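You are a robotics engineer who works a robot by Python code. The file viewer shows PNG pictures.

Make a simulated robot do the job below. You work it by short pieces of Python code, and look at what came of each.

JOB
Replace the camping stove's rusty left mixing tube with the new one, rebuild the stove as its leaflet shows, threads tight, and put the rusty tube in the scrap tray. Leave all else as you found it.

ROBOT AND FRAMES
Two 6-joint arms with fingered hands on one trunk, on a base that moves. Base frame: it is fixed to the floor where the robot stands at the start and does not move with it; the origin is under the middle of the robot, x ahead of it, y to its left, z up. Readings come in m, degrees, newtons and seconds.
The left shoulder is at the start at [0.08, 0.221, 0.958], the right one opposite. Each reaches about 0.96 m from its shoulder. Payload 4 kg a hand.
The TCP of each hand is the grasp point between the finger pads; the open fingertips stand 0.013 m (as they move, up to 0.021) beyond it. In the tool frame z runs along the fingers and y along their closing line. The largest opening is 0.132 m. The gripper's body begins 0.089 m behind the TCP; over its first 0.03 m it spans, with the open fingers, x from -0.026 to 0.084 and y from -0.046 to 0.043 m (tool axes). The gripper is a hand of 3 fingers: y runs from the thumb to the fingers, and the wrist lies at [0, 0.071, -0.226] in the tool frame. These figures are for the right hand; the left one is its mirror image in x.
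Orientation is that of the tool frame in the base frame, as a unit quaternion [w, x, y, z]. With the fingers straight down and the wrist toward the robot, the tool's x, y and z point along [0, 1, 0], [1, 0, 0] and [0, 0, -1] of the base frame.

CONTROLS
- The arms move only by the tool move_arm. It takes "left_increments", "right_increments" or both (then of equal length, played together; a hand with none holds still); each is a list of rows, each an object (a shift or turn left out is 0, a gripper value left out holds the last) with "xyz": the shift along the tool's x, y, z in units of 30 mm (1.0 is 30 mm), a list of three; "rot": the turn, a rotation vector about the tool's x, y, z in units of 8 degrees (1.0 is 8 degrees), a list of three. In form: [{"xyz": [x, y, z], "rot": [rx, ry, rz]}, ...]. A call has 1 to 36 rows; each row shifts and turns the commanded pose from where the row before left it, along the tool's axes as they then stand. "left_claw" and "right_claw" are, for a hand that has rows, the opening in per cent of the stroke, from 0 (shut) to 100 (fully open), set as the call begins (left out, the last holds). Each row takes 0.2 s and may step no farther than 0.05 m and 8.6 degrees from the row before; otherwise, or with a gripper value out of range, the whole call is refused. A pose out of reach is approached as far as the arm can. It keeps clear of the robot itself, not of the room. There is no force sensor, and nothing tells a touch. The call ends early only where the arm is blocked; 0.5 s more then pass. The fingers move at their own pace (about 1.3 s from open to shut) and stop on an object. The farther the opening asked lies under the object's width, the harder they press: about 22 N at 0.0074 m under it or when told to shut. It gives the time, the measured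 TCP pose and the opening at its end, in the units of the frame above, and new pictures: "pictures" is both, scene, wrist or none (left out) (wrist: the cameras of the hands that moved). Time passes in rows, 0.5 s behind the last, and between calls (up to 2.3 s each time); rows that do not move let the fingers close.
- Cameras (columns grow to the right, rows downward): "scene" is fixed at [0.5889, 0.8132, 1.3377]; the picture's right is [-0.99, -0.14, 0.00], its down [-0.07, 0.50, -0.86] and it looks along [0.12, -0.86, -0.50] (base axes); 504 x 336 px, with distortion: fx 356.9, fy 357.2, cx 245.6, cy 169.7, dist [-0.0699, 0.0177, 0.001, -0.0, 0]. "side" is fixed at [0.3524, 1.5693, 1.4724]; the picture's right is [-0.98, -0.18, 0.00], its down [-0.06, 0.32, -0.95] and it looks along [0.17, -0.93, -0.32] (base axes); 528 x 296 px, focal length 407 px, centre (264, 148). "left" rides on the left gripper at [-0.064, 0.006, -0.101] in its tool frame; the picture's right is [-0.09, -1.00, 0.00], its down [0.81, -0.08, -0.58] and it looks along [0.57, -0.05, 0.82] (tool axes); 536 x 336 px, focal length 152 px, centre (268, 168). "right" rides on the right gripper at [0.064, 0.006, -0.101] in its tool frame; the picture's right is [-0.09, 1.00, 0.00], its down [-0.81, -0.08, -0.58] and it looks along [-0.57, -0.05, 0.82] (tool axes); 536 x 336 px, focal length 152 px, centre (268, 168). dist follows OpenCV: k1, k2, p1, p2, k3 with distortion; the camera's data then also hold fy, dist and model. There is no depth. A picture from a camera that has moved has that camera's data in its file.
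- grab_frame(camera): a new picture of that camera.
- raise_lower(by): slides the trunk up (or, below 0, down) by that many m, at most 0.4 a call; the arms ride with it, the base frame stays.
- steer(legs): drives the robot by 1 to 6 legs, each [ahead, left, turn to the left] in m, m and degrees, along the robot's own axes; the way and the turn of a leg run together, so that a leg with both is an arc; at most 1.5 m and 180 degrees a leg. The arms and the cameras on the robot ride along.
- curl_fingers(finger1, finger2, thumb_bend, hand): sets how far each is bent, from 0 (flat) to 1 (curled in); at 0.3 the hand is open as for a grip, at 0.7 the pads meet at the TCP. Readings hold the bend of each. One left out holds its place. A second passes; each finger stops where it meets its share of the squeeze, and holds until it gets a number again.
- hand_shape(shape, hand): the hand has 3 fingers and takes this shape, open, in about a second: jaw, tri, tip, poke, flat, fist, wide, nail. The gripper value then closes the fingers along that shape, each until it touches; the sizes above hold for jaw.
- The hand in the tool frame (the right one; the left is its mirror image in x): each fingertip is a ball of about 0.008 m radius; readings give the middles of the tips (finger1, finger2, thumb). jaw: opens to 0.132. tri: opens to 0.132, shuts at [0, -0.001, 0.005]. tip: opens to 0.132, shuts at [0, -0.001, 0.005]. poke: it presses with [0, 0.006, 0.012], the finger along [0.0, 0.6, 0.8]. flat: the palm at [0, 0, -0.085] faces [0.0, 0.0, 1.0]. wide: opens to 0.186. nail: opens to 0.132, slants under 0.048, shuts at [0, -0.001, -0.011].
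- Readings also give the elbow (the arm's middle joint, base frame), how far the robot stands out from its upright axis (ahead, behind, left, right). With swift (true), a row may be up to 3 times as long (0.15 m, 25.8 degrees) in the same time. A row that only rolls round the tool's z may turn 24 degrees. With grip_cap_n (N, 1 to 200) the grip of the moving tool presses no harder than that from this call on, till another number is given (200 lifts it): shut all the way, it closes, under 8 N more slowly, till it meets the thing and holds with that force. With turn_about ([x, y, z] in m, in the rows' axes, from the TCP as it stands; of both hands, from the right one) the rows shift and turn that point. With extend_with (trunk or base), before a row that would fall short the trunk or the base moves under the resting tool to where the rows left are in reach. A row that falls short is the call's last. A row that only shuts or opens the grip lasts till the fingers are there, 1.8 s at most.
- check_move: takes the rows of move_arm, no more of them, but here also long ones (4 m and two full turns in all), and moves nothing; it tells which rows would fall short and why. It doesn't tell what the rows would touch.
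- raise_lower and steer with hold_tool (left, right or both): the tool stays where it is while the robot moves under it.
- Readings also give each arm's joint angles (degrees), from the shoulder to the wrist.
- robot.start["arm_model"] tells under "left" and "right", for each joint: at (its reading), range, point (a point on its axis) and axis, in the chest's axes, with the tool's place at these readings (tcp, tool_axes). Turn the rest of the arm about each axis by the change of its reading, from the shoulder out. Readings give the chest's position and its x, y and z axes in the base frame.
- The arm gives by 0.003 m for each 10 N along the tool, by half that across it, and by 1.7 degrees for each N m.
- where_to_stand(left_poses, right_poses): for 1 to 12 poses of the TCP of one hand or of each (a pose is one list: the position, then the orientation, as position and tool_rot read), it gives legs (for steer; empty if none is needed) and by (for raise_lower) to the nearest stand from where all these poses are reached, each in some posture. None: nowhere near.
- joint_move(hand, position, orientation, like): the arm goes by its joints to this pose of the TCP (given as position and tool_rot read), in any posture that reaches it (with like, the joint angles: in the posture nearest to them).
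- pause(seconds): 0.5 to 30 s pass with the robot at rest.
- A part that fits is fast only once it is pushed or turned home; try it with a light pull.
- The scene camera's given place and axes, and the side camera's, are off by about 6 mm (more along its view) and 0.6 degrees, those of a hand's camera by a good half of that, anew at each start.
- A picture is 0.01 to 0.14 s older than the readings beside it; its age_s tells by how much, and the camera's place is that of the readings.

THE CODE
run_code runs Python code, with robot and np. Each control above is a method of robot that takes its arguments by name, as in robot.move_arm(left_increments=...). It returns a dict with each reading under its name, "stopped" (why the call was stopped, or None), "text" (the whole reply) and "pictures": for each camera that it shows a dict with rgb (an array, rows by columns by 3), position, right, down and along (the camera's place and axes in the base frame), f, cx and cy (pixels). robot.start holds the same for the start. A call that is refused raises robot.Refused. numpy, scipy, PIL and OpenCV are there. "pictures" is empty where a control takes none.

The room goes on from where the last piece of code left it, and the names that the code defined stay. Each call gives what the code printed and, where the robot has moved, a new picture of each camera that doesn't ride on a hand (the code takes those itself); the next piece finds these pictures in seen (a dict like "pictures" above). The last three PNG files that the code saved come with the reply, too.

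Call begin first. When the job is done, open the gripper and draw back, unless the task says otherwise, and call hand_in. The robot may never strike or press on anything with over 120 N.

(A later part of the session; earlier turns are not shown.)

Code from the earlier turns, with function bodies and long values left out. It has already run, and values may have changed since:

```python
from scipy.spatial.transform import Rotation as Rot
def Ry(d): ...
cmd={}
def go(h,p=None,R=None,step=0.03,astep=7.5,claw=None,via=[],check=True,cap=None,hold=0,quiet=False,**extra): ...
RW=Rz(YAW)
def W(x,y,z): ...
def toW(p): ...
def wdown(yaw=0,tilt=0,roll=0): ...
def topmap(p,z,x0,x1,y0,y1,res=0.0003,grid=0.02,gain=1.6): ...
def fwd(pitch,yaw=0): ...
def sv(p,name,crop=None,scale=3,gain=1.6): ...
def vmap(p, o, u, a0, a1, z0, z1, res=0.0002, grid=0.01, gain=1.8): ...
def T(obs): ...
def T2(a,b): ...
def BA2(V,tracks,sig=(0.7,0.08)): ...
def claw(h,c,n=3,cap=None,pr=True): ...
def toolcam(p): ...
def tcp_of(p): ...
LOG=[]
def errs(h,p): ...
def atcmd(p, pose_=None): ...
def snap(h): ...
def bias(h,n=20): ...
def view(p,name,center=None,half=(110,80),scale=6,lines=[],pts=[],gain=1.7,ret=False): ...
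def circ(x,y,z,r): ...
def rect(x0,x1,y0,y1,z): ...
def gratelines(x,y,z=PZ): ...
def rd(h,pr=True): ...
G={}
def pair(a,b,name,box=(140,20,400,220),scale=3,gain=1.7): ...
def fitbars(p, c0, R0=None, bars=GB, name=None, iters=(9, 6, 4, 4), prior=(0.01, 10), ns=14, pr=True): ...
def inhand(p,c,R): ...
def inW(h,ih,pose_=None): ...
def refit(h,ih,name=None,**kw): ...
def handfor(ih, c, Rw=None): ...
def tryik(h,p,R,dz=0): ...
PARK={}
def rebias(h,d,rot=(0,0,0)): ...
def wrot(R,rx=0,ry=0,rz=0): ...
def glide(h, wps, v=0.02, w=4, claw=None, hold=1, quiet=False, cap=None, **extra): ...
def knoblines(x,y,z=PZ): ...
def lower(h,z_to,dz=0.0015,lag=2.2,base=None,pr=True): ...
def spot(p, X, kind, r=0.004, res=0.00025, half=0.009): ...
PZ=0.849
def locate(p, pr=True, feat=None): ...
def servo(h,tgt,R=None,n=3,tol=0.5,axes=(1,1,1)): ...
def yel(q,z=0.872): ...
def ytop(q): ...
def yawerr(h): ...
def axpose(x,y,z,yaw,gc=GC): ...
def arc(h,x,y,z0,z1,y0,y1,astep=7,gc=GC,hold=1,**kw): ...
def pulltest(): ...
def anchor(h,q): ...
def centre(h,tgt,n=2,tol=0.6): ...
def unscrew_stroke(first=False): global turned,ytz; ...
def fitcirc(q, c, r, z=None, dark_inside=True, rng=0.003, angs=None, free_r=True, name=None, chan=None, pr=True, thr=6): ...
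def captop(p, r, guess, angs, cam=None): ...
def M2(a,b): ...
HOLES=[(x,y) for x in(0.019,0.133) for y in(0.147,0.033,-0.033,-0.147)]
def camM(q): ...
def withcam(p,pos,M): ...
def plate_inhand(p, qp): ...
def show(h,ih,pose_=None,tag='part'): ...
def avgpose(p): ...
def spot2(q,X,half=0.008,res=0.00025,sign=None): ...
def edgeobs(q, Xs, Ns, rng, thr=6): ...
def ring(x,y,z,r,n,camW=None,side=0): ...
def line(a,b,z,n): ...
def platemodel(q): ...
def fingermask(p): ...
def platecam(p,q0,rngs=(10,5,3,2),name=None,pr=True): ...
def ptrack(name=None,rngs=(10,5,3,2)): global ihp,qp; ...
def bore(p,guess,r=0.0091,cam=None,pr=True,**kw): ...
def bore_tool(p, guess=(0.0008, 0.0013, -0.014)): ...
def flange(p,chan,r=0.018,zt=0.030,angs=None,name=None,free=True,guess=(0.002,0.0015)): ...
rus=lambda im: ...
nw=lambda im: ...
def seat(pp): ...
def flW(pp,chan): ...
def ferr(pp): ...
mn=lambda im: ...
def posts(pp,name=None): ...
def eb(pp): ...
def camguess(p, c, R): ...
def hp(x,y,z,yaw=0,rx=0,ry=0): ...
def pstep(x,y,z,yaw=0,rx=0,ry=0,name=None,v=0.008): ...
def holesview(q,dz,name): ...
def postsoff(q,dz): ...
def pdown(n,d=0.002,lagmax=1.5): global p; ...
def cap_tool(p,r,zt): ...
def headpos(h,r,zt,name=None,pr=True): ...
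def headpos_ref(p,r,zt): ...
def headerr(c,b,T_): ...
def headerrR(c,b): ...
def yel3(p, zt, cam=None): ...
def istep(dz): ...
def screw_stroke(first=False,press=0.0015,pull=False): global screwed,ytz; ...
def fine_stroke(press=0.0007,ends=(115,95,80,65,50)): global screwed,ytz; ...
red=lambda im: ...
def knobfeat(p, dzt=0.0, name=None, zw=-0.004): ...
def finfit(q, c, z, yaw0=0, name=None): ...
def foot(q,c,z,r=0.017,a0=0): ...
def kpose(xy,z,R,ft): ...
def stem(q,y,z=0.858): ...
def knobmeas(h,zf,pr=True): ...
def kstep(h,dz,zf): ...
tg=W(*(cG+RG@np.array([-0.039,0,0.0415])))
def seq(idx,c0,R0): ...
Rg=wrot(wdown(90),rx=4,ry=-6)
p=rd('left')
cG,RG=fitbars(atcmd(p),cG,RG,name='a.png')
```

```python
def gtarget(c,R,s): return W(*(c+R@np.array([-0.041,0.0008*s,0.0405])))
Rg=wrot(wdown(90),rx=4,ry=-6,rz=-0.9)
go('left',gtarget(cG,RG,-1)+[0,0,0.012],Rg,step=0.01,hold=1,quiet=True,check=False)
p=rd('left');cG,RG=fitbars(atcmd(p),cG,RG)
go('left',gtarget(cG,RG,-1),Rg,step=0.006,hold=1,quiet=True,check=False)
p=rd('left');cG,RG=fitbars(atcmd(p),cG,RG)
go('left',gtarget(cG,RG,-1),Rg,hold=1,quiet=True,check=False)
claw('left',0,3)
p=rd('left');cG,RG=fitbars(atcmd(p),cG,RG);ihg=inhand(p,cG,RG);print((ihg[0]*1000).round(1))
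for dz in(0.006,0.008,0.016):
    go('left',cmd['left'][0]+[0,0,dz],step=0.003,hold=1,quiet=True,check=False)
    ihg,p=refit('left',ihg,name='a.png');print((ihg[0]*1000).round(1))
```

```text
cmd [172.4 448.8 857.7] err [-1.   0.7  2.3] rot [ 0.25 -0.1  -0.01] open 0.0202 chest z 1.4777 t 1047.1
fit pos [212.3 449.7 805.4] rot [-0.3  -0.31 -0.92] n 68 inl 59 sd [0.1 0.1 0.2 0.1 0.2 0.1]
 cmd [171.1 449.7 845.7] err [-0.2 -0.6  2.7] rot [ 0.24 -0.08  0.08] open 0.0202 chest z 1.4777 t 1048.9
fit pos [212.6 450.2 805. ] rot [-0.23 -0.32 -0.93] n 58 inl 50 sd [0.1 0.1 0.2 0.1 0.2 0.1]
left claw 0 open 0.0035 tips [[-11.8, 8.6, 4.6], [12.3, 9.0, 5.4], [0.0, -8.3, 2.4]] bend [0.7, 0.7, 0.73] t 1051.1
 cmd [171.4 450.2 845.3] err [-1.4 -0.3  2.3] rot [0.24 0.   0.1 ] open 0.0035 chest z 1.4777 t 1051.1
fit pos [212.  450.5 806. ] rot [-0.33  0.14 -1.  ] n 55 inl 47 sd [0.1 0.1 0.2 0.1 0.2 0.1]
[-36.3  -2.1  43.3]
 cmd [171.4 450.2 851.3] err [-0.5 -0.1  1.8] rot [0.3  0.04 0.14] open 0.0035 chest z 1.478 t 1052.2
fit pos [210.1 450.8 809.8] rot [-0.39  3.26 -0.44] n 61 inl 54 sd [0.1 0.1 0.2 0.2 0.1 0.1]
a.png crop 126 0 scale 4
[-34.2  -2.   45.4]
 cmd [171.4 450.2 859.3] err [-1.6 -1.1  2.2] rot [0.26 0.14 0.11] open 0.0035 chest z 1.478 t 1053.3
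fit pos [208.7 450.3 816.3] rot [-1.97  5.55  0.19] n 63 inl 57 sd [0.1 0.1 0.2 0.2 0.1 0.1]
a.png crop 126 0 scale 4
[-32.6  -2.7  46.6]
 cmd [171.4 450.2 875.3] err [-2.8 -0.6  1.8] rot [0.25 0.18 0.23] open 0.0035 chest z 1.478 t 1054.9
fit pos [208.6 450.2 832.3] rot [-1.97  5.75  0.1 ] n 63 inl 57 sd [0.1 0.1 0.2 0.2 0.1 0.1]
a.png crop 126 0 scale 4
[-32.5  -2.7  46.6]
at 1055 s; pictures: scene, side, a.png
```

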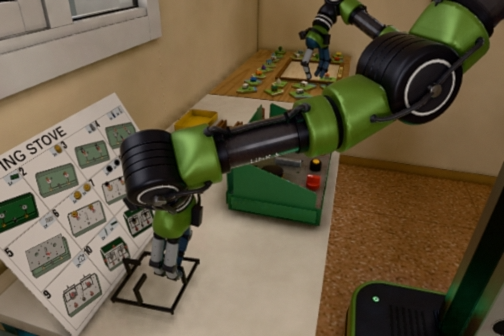

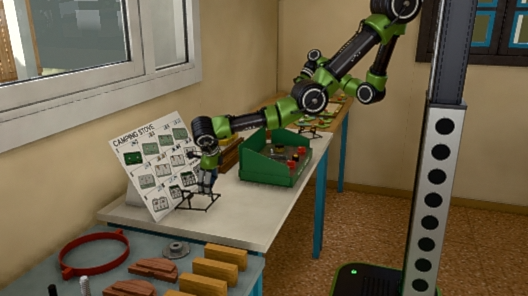

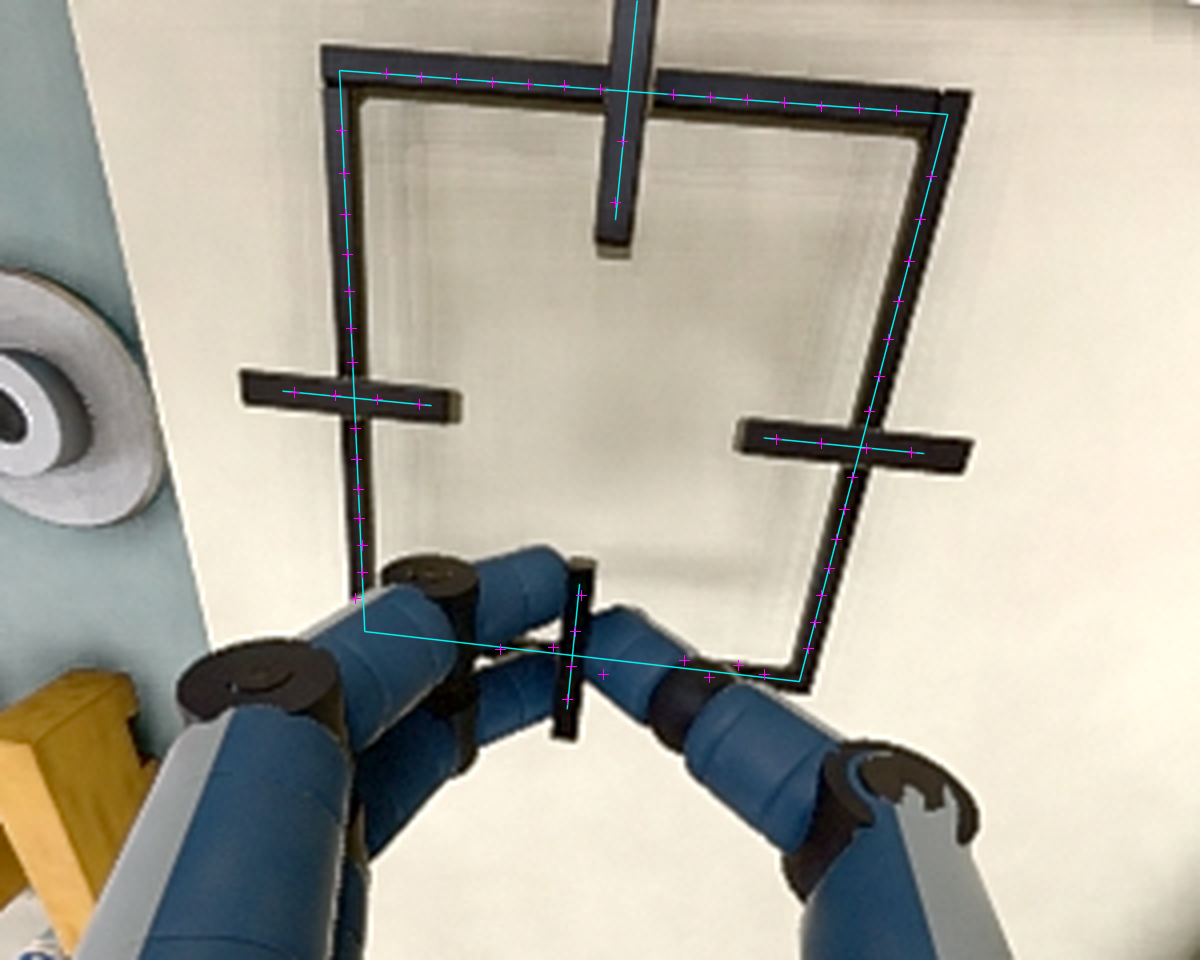

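```python
Rh=lambda ry,rz,rx=5.5: wrot(wdown(90),rx=rx,ry=ry,rz=rz)
glide('left',[(W(0.165,0.45,0.92),Rh(-8,3)),(W(0.14,0.44,1.03),Rh(-11,14))],v=0.012,w=2,hold=1)
ihg,p=refit('left',ihg);print((ihg[0]*1000).round(1))
glide('left',[(W(0.08,0.28,1.035),Rh(-12,9)),(W(0.028,0.088,1.03),Rh(-13,-1))],v=0.014,w=2,hold=1)
ihg,p=refit('left',ihg,name='a.png');print((ihg[0]*1000).round(1))
q=locate(p);sv(p,'b.png',gain=1.8)
```

```text
left at [0.7328 0.3728 1.032 ] err mm [-2.1  0.4  2. ] rot err [0.2 0.  0.2] open 0.0035 t 1058.6
 cmd [ 140.  440. 1030.] err [-2.  -0.5  2. ] rot [0.21 0.04 0.08] open 0.0035 chest z 1.478 t 1058.6
fit pos [178.6 451.  989.4] rot [-0.16  1.87 14.6 ] n 65 inl 58 sd [0.1 0.1 0.2 0.1 0.2 0.1]
[-31.7  -3.2  47.4]
left at [0.5714 0.0396 1.0321] err mm [-2.3 -0.4  2.1] rot err [ 0.1 -0.2  0.2] open 0.0034 t 1065.7
 cmd [  28.   88. 1030.] err [-2.2 -1.5  1.8] rot [ 0.22 -0.17  0.11] open 0.0034 chest z 1.4765 t 1065.7
fit pos [ 66.5  88.7 987.8] rot [ 0.9   4.43 -0.33] n 58 inl 35 sd [0.1 0.1 0.3 0.3 0.2 0.1]
a.png crop 126 0 scale 4
[-28.   -3.4  49.7]
  loc n 9 tcp [  25.6   86.3 1031.5] shift [-0.27  0.64 -0.09  0.01  0.01  0.23] res 0.12
at 1066 s; pictures: scene, side, a.png, b.png
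```

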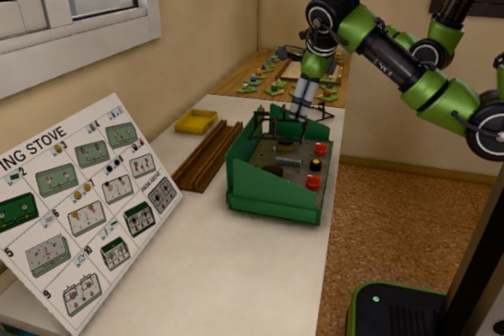

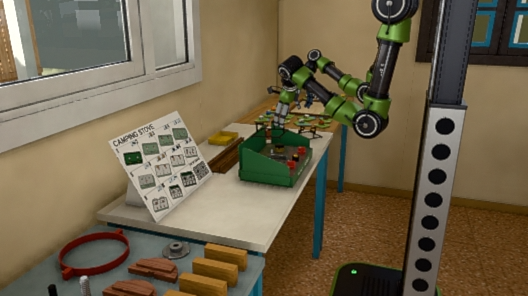

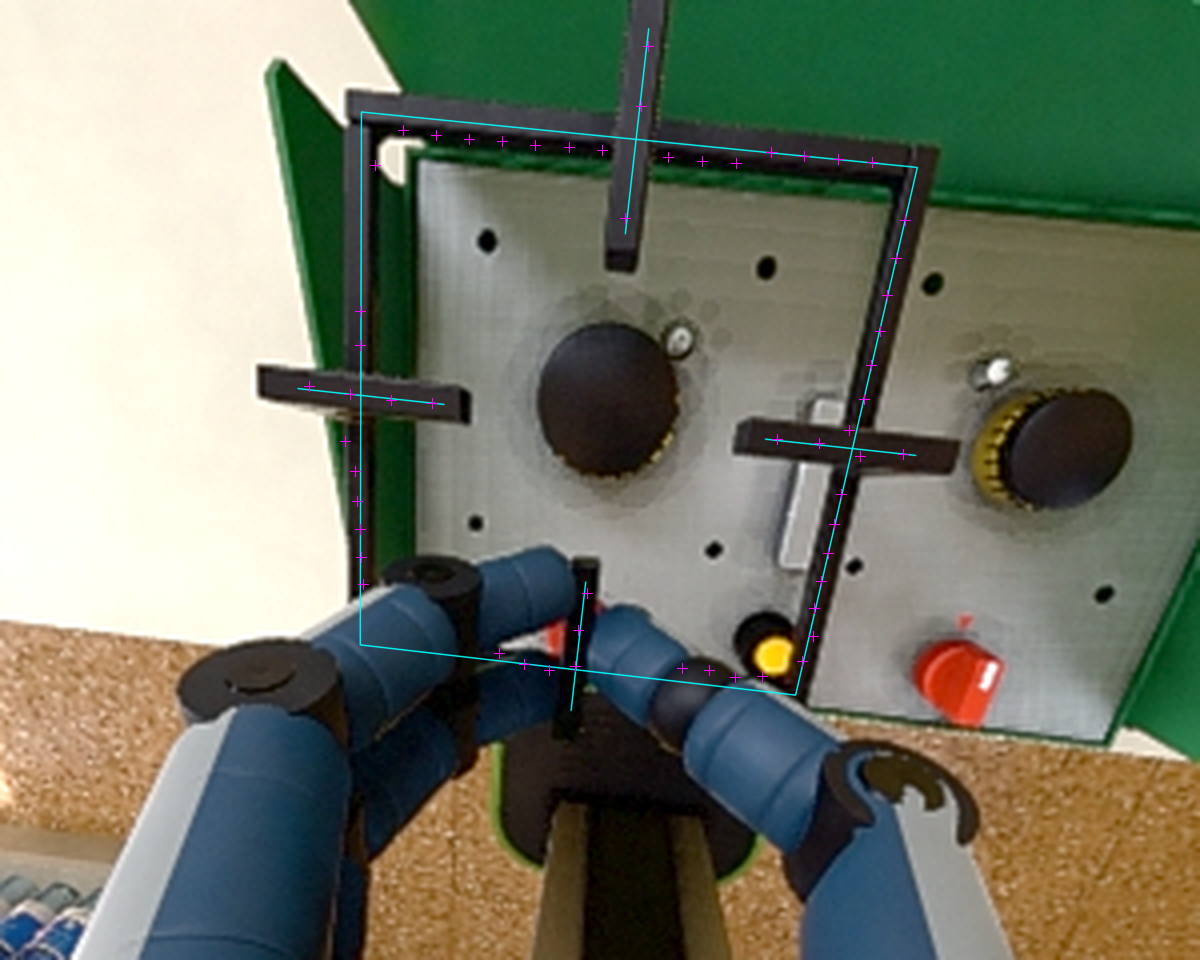

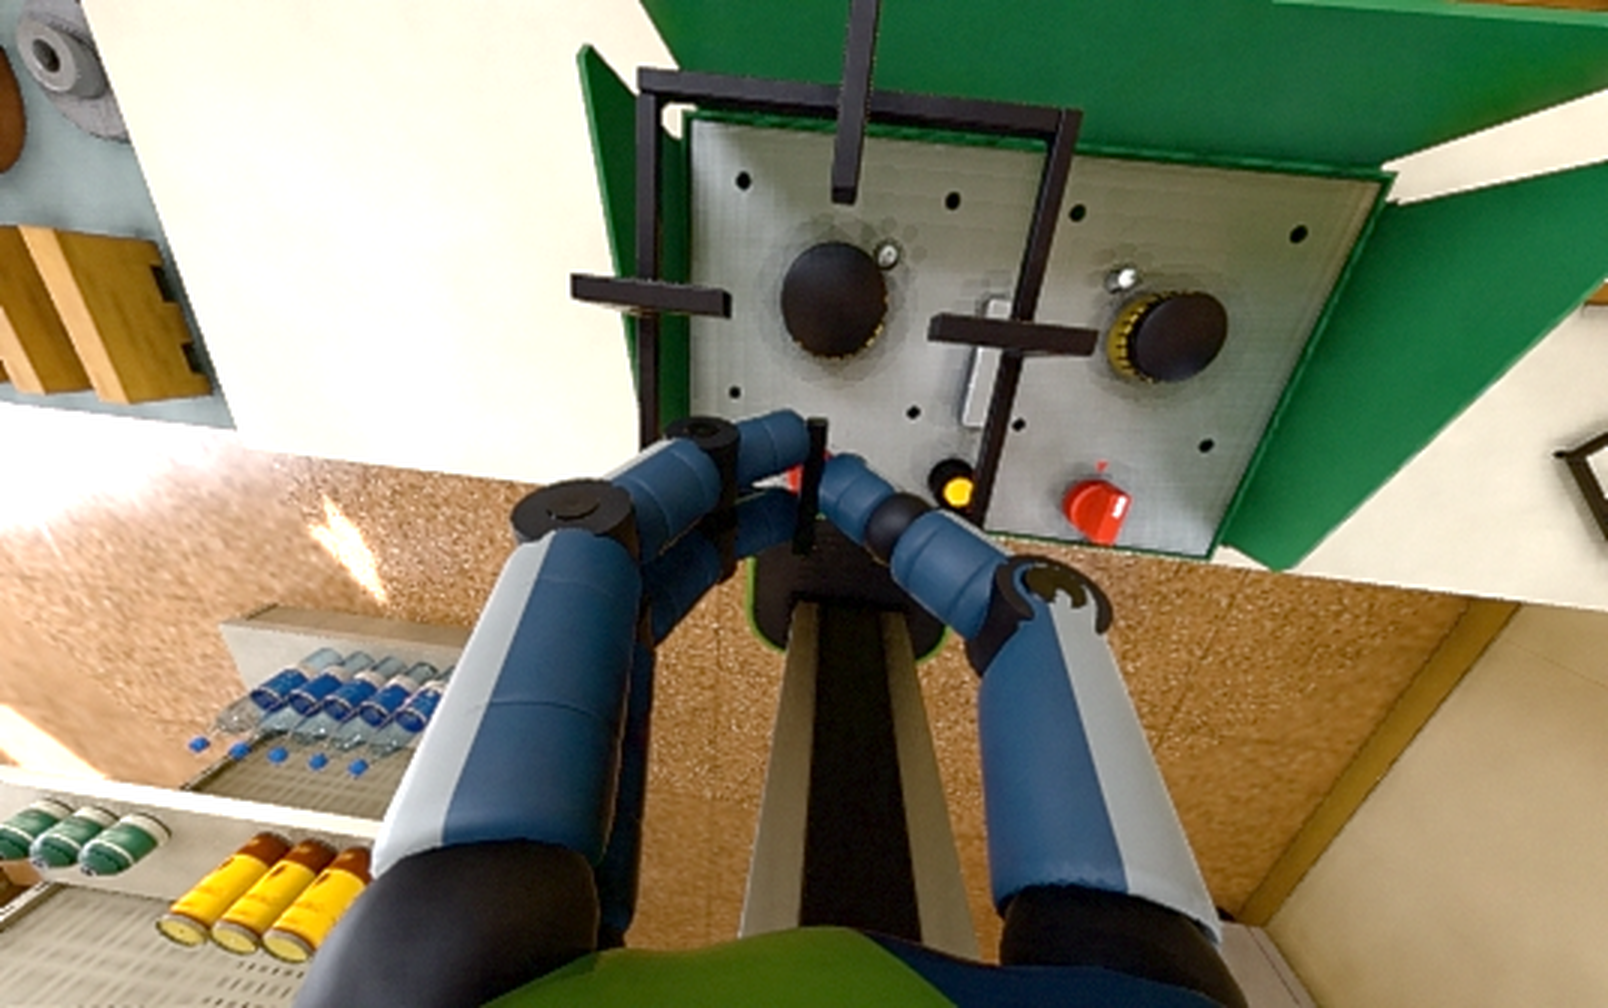

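```python
PEG=np.array([[0.057,0.057,-0.0065],[0.057,-0.057,-0.0065],[-0.057,0.057,-0.0065],[-0.057,-0.057,-0.0065]])
def gtrack(h,name=None,pr=True,iters=(6,4,3,3)):
    global ihg
    p=snap(h);q=locate(p,False)
    c,R=inW(h,ihg,q['tcp']);c,R=fitbars(q,c,R,name=name,pr=False,iters=iters)
    t,Rt=q['tcp'];ihg=(Rt.T@(W(*c)-t),Rt.T@RW@R);s=1 if h=='left' else -1
    pg=c+PEG@R.T;off=pg-(np.array([0.076,0.09*s,PZ])+PEG*[1,1,0])
    lag=(toW(t)-toW(cmd[h][0]))*1000
    if pr: print(' n',q['n'],'grate',(c*1000).round(1),'rot',Rot.from_matrix(R).as_euler('xyz',degrees=True).round(1),'lag',lag.round(1),'| pegs',(off*1000).round(1).tolist())
    return p,q,c,R,off
def gmove(h,q,c_to,R_to=None,k=1.0,v=0.008):
    # move the hand by the change that takes the grate from its measured pose to the wanted one
    t,Rt=q['tcp'];t2,R2=handfor(ihg,c_to,R_to);dR=Rot.from_rotvec(Rot.from_matrix(R2@Rt.T).as_rotvec()*k).as_matrix()
    d=t2-t;d[:2]*=k
    if np.linalg.norm(d)>0.012: glide(h,[(cmd[h][0]+d,dR@cmd[h][1])],v=v,w=1.5,quiet=True,check=False)
    else: go(h,cmd[h][0]+d,dR@cmd[h][1],step=0.004,astep=1.5,hold=1,quiet=True,check=False)
p,q,c,R,off=gtrack('left')
gmove('left',q,(0.074,0.089,0.91),Ry(2),v=0.012)
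p,q,c,R,off=gtrack('left')
gmove('left',q,(0.076,0.09,0.875),Ry(1))
p,q,c,R,off=gtrack('left','a.png')
sv(p,'b.png',gain=2)
```

```text
n 9 grate [ 64.3  87.4 989.1] rot [ 1.1  4.1 -0. ] lag [-2.4 -1.7  1.5] | pegs [[-12.2, -2.5, 130.7], [-12.4, -2.5, 128.4], [-11.9, -2.4, 138.9], [-12.1, -2.4, 136.6]]
 n 8 grate [ 74.4  90.3 909.3] rot [-0.1  2.8 -0.1] lag [-1.7 -0.2  1.4] | pegs [[-1.8, 0.2, 50.9], [-2.1, 0.2, 51.2], [-1.7, 0.4, 56.4], [-1.9, 0.4, 56.7]]
a.png crop 127 0 scale 4
 n 6 grate [ 76.5  89.6 875.6] rot [-0.4  0.3 -0.5] lag [-1.6 -0.2  1.6] | pegs [[0.9, -0.9, 19.3], [-0.0, -0.9, 20.1], [0.9, -0.0, 20.0], [-0.0, 0.0, 20.8]]
at 1070 s; pictures: scene, side, a.png, b.png
```

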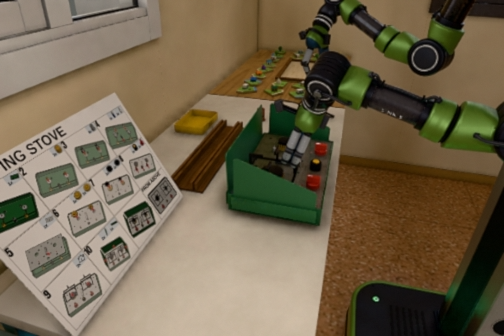

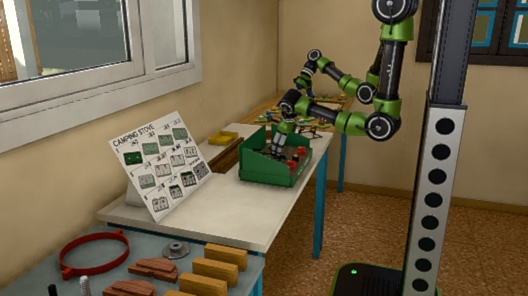

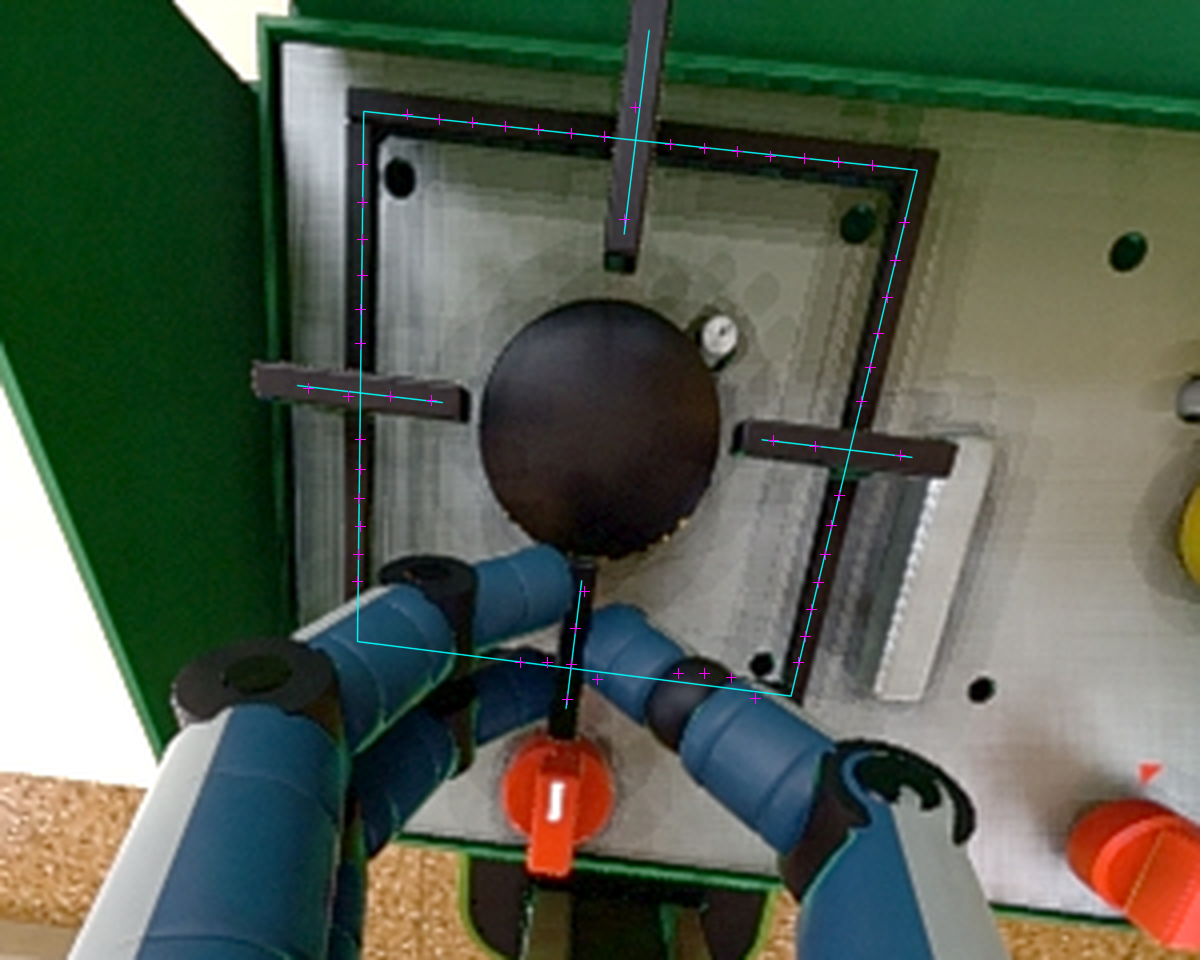

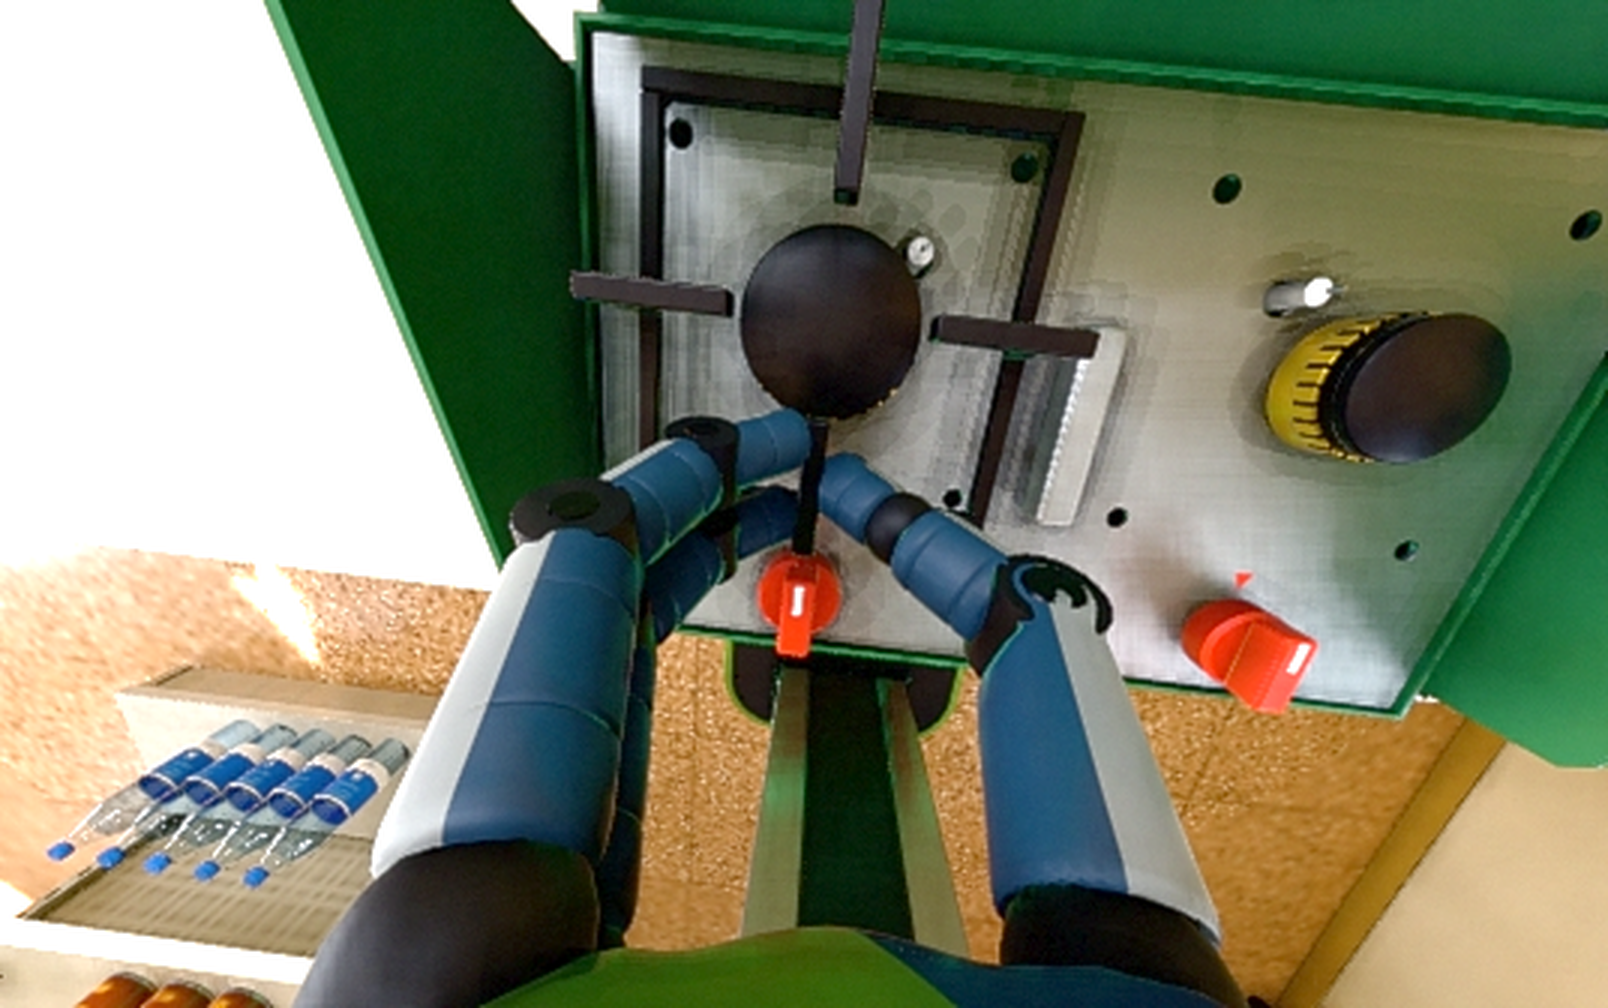

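```python
gmove('left',q,(0.076,0.09,0.865),Ry(0.5),k=0.9)
p,q,c,R,off=gtrack('left')
gmove('left',q,(0.076,0.09,0.859),Ry(0.5),k=0.8)
p,q,c,R,off=gtrack('left')
for i in range(2):
    if np.abs(off[:,:2]).max()<0.0007: break
    gmove('left',q,(0.076,0.09,0.858),Ry(0.5),k=0.7);p,q,c,R,off=gtrack('left')
view(q,'a.png',W(0.076,0.09,0.86),(130,100),6,[circ(x,y,PZ,0.004) for x,y in HOLES],gain=2.5)
```

```text
n 4 grate [ 75.8  90.5 864.8] rot [-0.3  0.7  0.1] lag [-1.7  0.5  1.6] | pegs [[-0.5, 0.6, 8.3], [-0.2, 0.6, 9.0], [-0.4, 0.3, 9.7], [-0.2, 0.3, 10.4]]
 n 4 grate [ 75.9  90.4 859.5] rot [0.3 0.6 0.1] lag [-1.7  0.6  2.2] | pegs [[-0.2, 0.5, 3.7], [-0.1, 0.5, 3.1], [-0.2, 0.4, 5.0], [-0.1, 0.4, 4.4]]
a.png crop 147 9 scale 6
at 1072 s; pictures: scene, side, a.png
```

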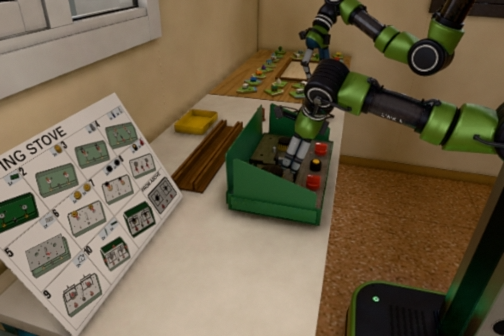

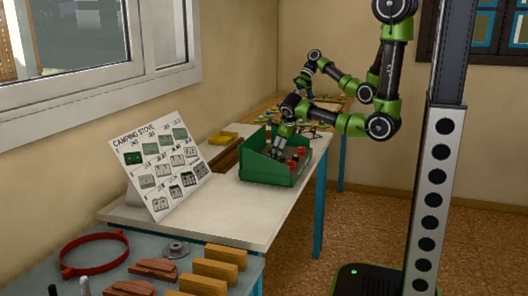

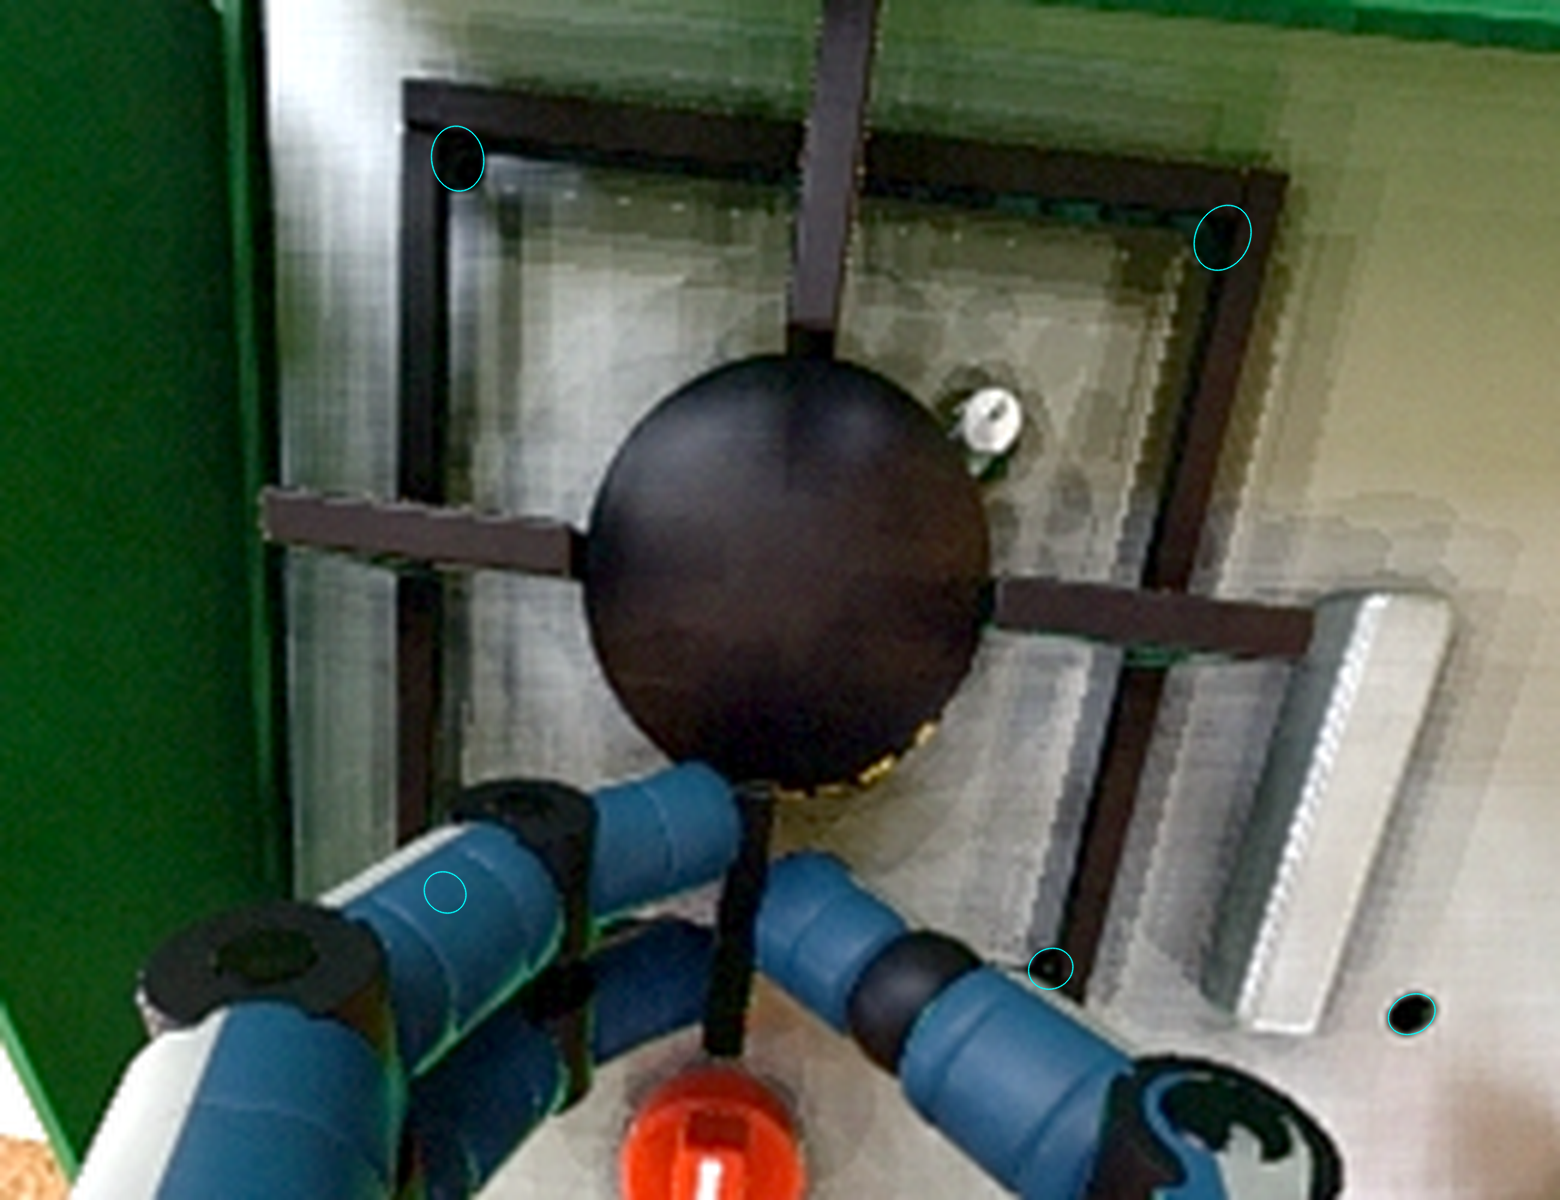

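```python
for i in range(9):
    e=-off[:,:2].mean(0)*0.5 if off[:,2].min()>0 else np.zeros(2)
    go('left',cmd['left'][0]+RW@np.r_[e,-0.002],hold=1,quiet=True,check=False)
    p,q,c,R,off=gtrack('left')
    if (toW(q['tcp'][0])[2]-toW(cmd['left'][0])[2])>0.0042: break
view(q,'a.png',W(0.076,0.09,0.86),(130,100),6,[circ(x,y,PZ,0.004) for x,y in HOLES],gain=2.5)
```

```text
n 4 grate [ 75.8  90.  857.1] rot [0.5 0.7 0.1] lag [-1.8  0.4  1.9] | pegs [[-0.3, 0.1, 1.4], [-0.2, 0.1, 0.4], [-0.3, 0.0, 2.8], [-0.2, -0.0, 1.8]]
 n 4 grate [ 75.7  89.9 855.9] rot [ 0.4  0.6 -0. ] lag [-2.   0.4  2.6] | pegs [[-0.3, -0.1, 0.2], [-0.3, -0.1, -0.6], [-0.3, 0.0, 1.4], [-0.4, -0.0, 0.6]]
 n 4 grate [ 75.7  90.2 852.7] rot [ 0.2  0.9 -0.1] lag [-2.1  0.7  1.6] | pegs [[-0.2, 0.1, -3.5], [-0.5, 0.1, -3.8], [-0.2, 0.3, -1.7], [-0.5, 0.3, -2.0]]
 n 4 grate [ 75.9  89.4 850.9] rot [ 0.   0.4 -0.2] lag [-2.2  0.1  1.4] | pegs [[0.1, -0.8, -4.9], [-0.3, -0.8, -5.0], [0.1, -0.4, -4.2], [-0.3, -0.4, -4.2]]
 n 4 grate [ 76.4  89.5 850.8] rot [-0.1  0.2 -0.3] lag [-1.7  0.3  2.8] | pegs [[0.6, -0.7, -5.0], [0.1, -0.7, -4.9], [0.6, -0.2, -4.6], [0.1, -0.2, -4.4]]
 n 4 grate [ 76.6  89.5 850.6] rot [-0.2  0.3 -0.3] lag [-1.4  0.3  4.3] | pegs [[0.9, -0.8, -5.4], [0.3, -0.8, -5.1], [0.9, -0.2, -4.8], [0.3, -0.2, -4.5]]
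a.png crop 146 9 scale 6
at 1075 s; pictures: scene, side, a.png
```

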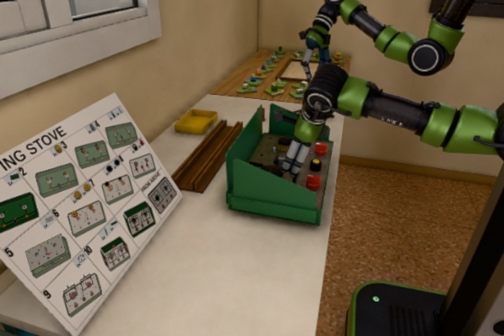

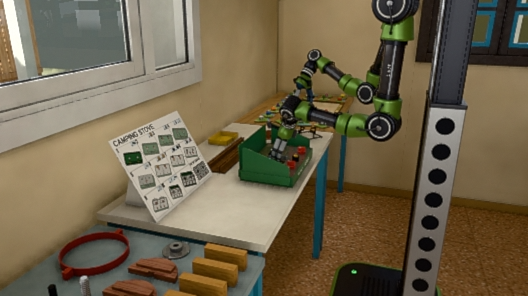

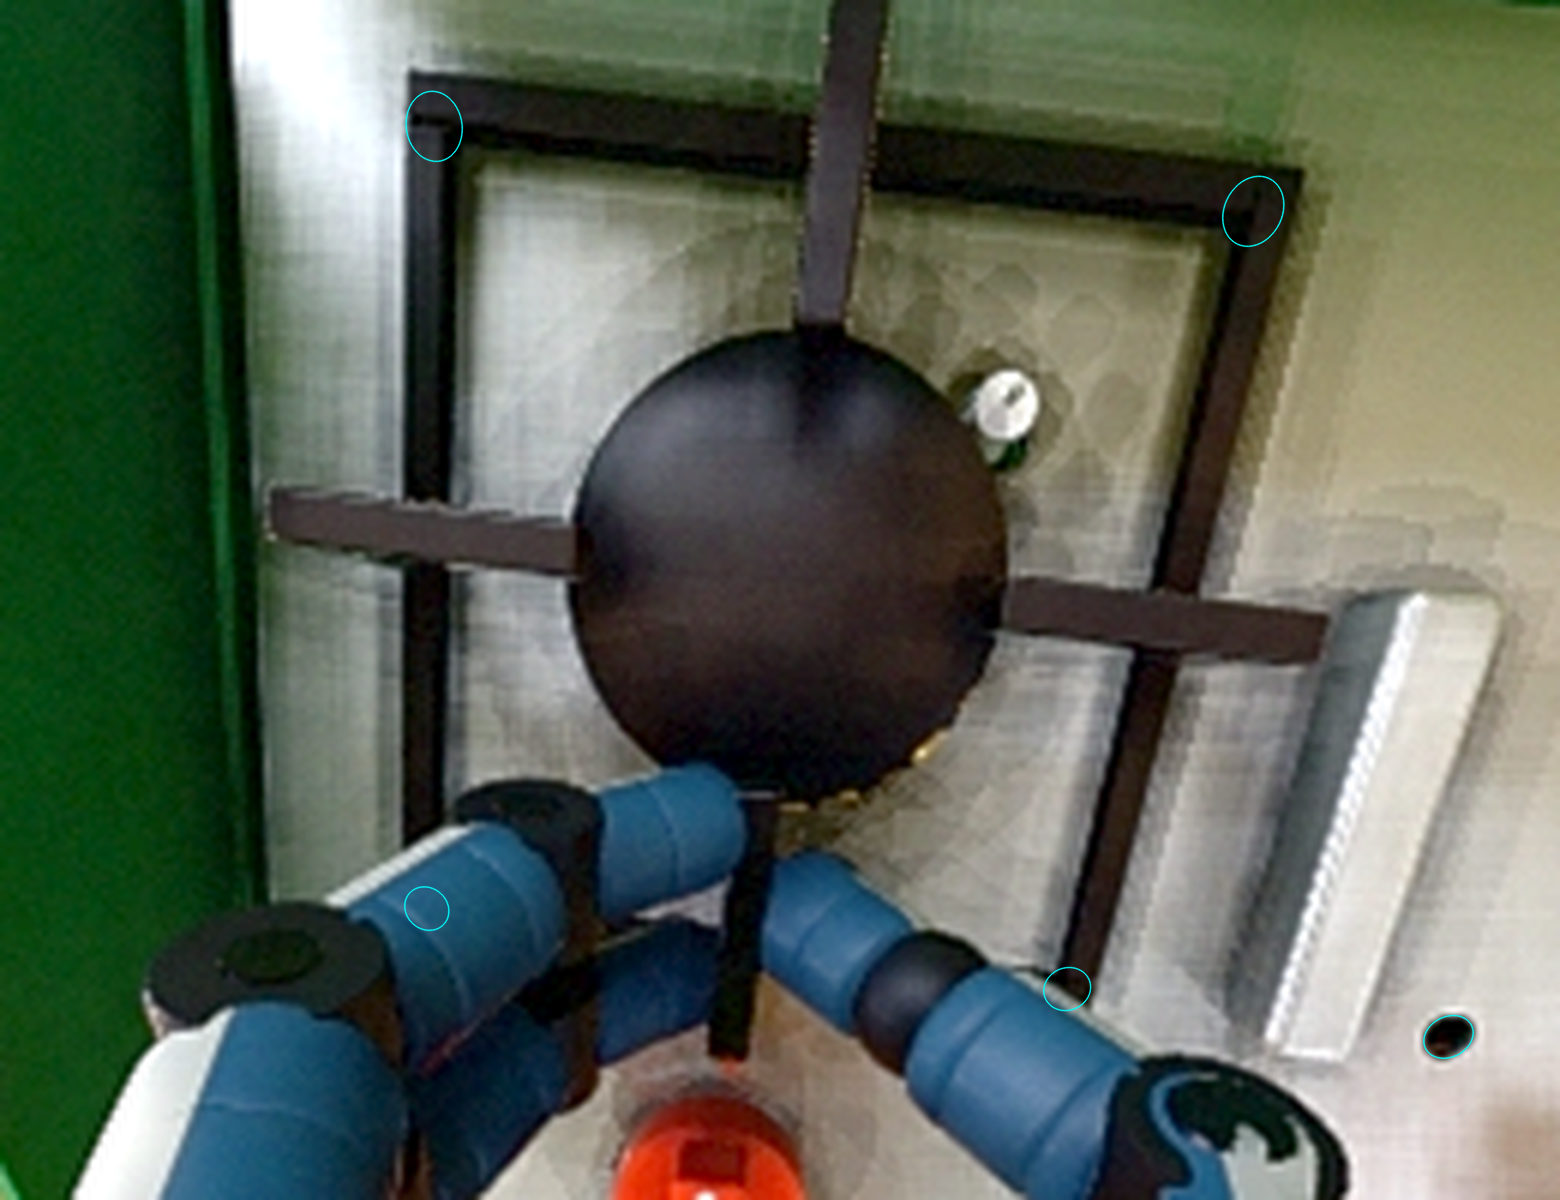

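```python
go('left',cmd['left'][0]+[0,0,0.0025],hold=1,quiet=True,check=False)
claw('left',16,3,pr=False)
go('left',cmd['left'][0]+[-0.003,0,0.03],step=0.01,hold=0,quiet=True,check=False)
ref=LOG[21][3]
go('left',ref['cmd'][0]+[0.0016,0,-0.0016],ref['cmd'][1],step=0.01,astep=5,hold=2,quiet=True,check=False)
p=rd('left')
def pcam(p): return platecam(p,locate(p,False),rngs=(3,2,2))
for pp in(ref,p):
    q=locate(pp);fitbars(q,(0.076,0.09,0.849));q=pcam(pp);fitbars(q,(0.076,0.09,0.849))
pair(ref,p,'a.png',box=(150,0,410,200),scale=3,gain=2)
```

```text
cmd [ 36.6  90.2 913.4] err [-1.3  1.   1.7] rot [ 0.42 -0.11  0.19] open 0.0227 chest z 1.4779 t 1080.0
  loc n 1 tcp [ 34.4  90.4 918.7] shift [-0.67  0.08  0.25 -0.01  0.02 -0.02] res 0.03
fit pos [ 77.1  91.3 851.8] rot [ 0.04 -0.06 -0.09] n 53 inl 42 sd [0.1 0.1 0.2 0.2 0.2 0.1]
  edges 100 inl 66 med 0.29
fit pos [ 76.3  89.8 851.4] rot [ 0.16 -0.1   0.04] n 54 inl 43 sd [0.1 0.1 0.3 0.2 0.2 0.1]
  loc n 4 tcp [ 34.7  90.9 914.9] shift [-0.8   0.59  0.32 -0.09  0.16  0.09] res 0.44
fit pos [ 77.   89.4 850.6] rot [ 0.11  0.04 -0.43] n 54 inl 46 sd [0.1 0.1 0.2 0.2 0.2 0.1]
  edges 101 inl 73 med 0.23
fit pos [ 76.6  89.7 851.2] rot [ 0.18 -0.11 -0.25] n 54 inl 46 sd [0.1 0.1 0.2 0.2 0.2 0.1]
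at 1080 s; pictures: scene, side, a.png
```

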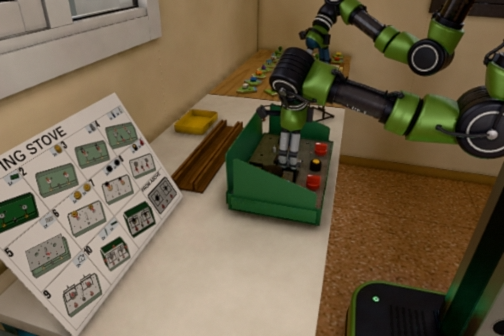

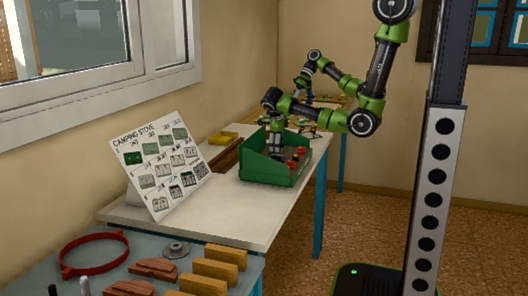

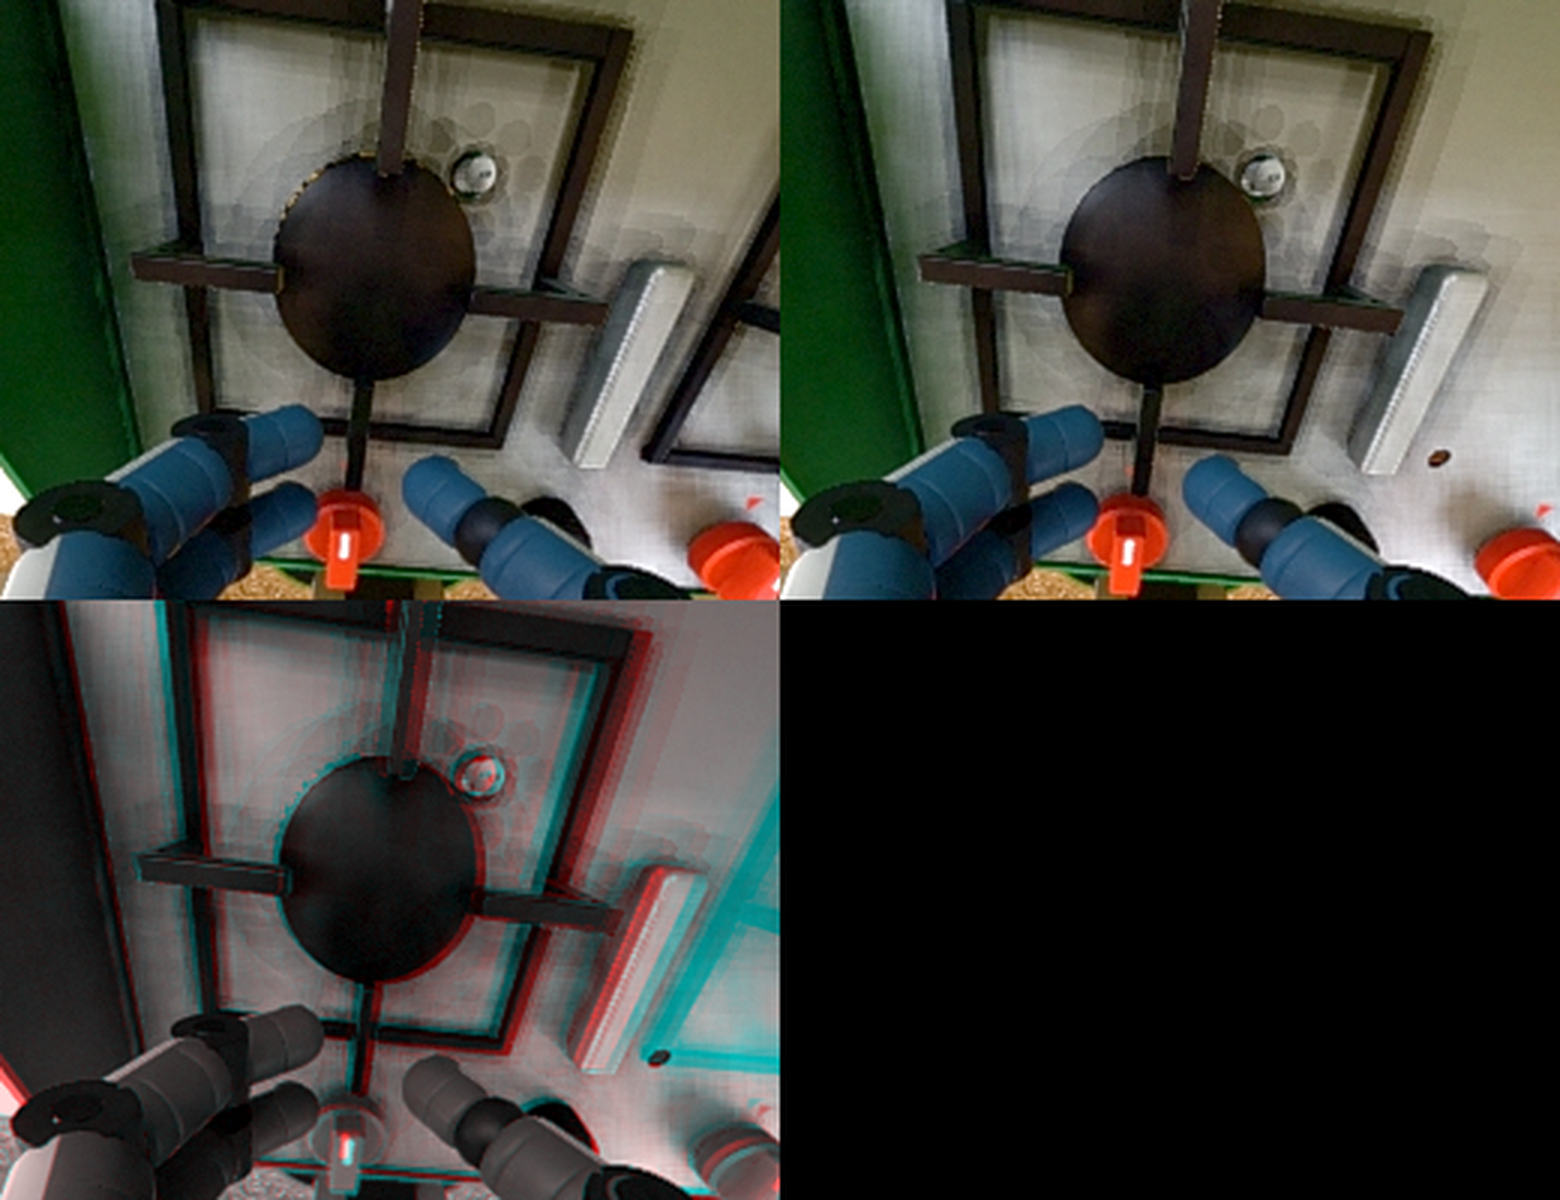

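```python
G['grateL_back']=p
glide('left',[(W(0.035,0.09,1.0),wdown(100)),(W(0.08,0.36,1.0),wdown(125))],v=0.03,w=5,claw=30)
cG,RG=PARK['grateR']
Rg=wrot(wdown(-90),rx=-4.5,ry=0,rz=-39.6)
glide('right',[(gtarget(cG,RG,1)+[0,0,0.11],Rg),(gtarget(cG,RG,1)+[0,0,0.035],Rg)],v=0.02,w=4,claw=16)
p=rd('right');cG,RG=fitbars(atcmd(p),cG,RG,name='a.png')
```

```text
left at [0.6633 0.3033 1.0008] err mm [-0.8  1.5  0.8] rot err [0.1 0.1 0.2] open 0.0402 t 1083.7
right at [ 0.4761 -0.5074  0.8839] err mm [-0.5 -3.1  0.9] rot err [ 0.2  0.  -0.1] open 0.0211 t 1086.9
 cmd [   9.8 -464.7  883. ] err [-0.3 -2.8  1.7] rot [ 0.21  0.07 -0.1 ] open 0.0211 chest z 1.4788 t 1086.9
fit pos [  41.4 -488.4  805.7] rot [ -0.3   -0.28 -39.47] n 67 inl 60 sd [0.1 0.1 0.2 0.2 0.2 0.1]
a.png crop 107 0 scale 4
at 1087 s; pictures: scene, side, a.png
```

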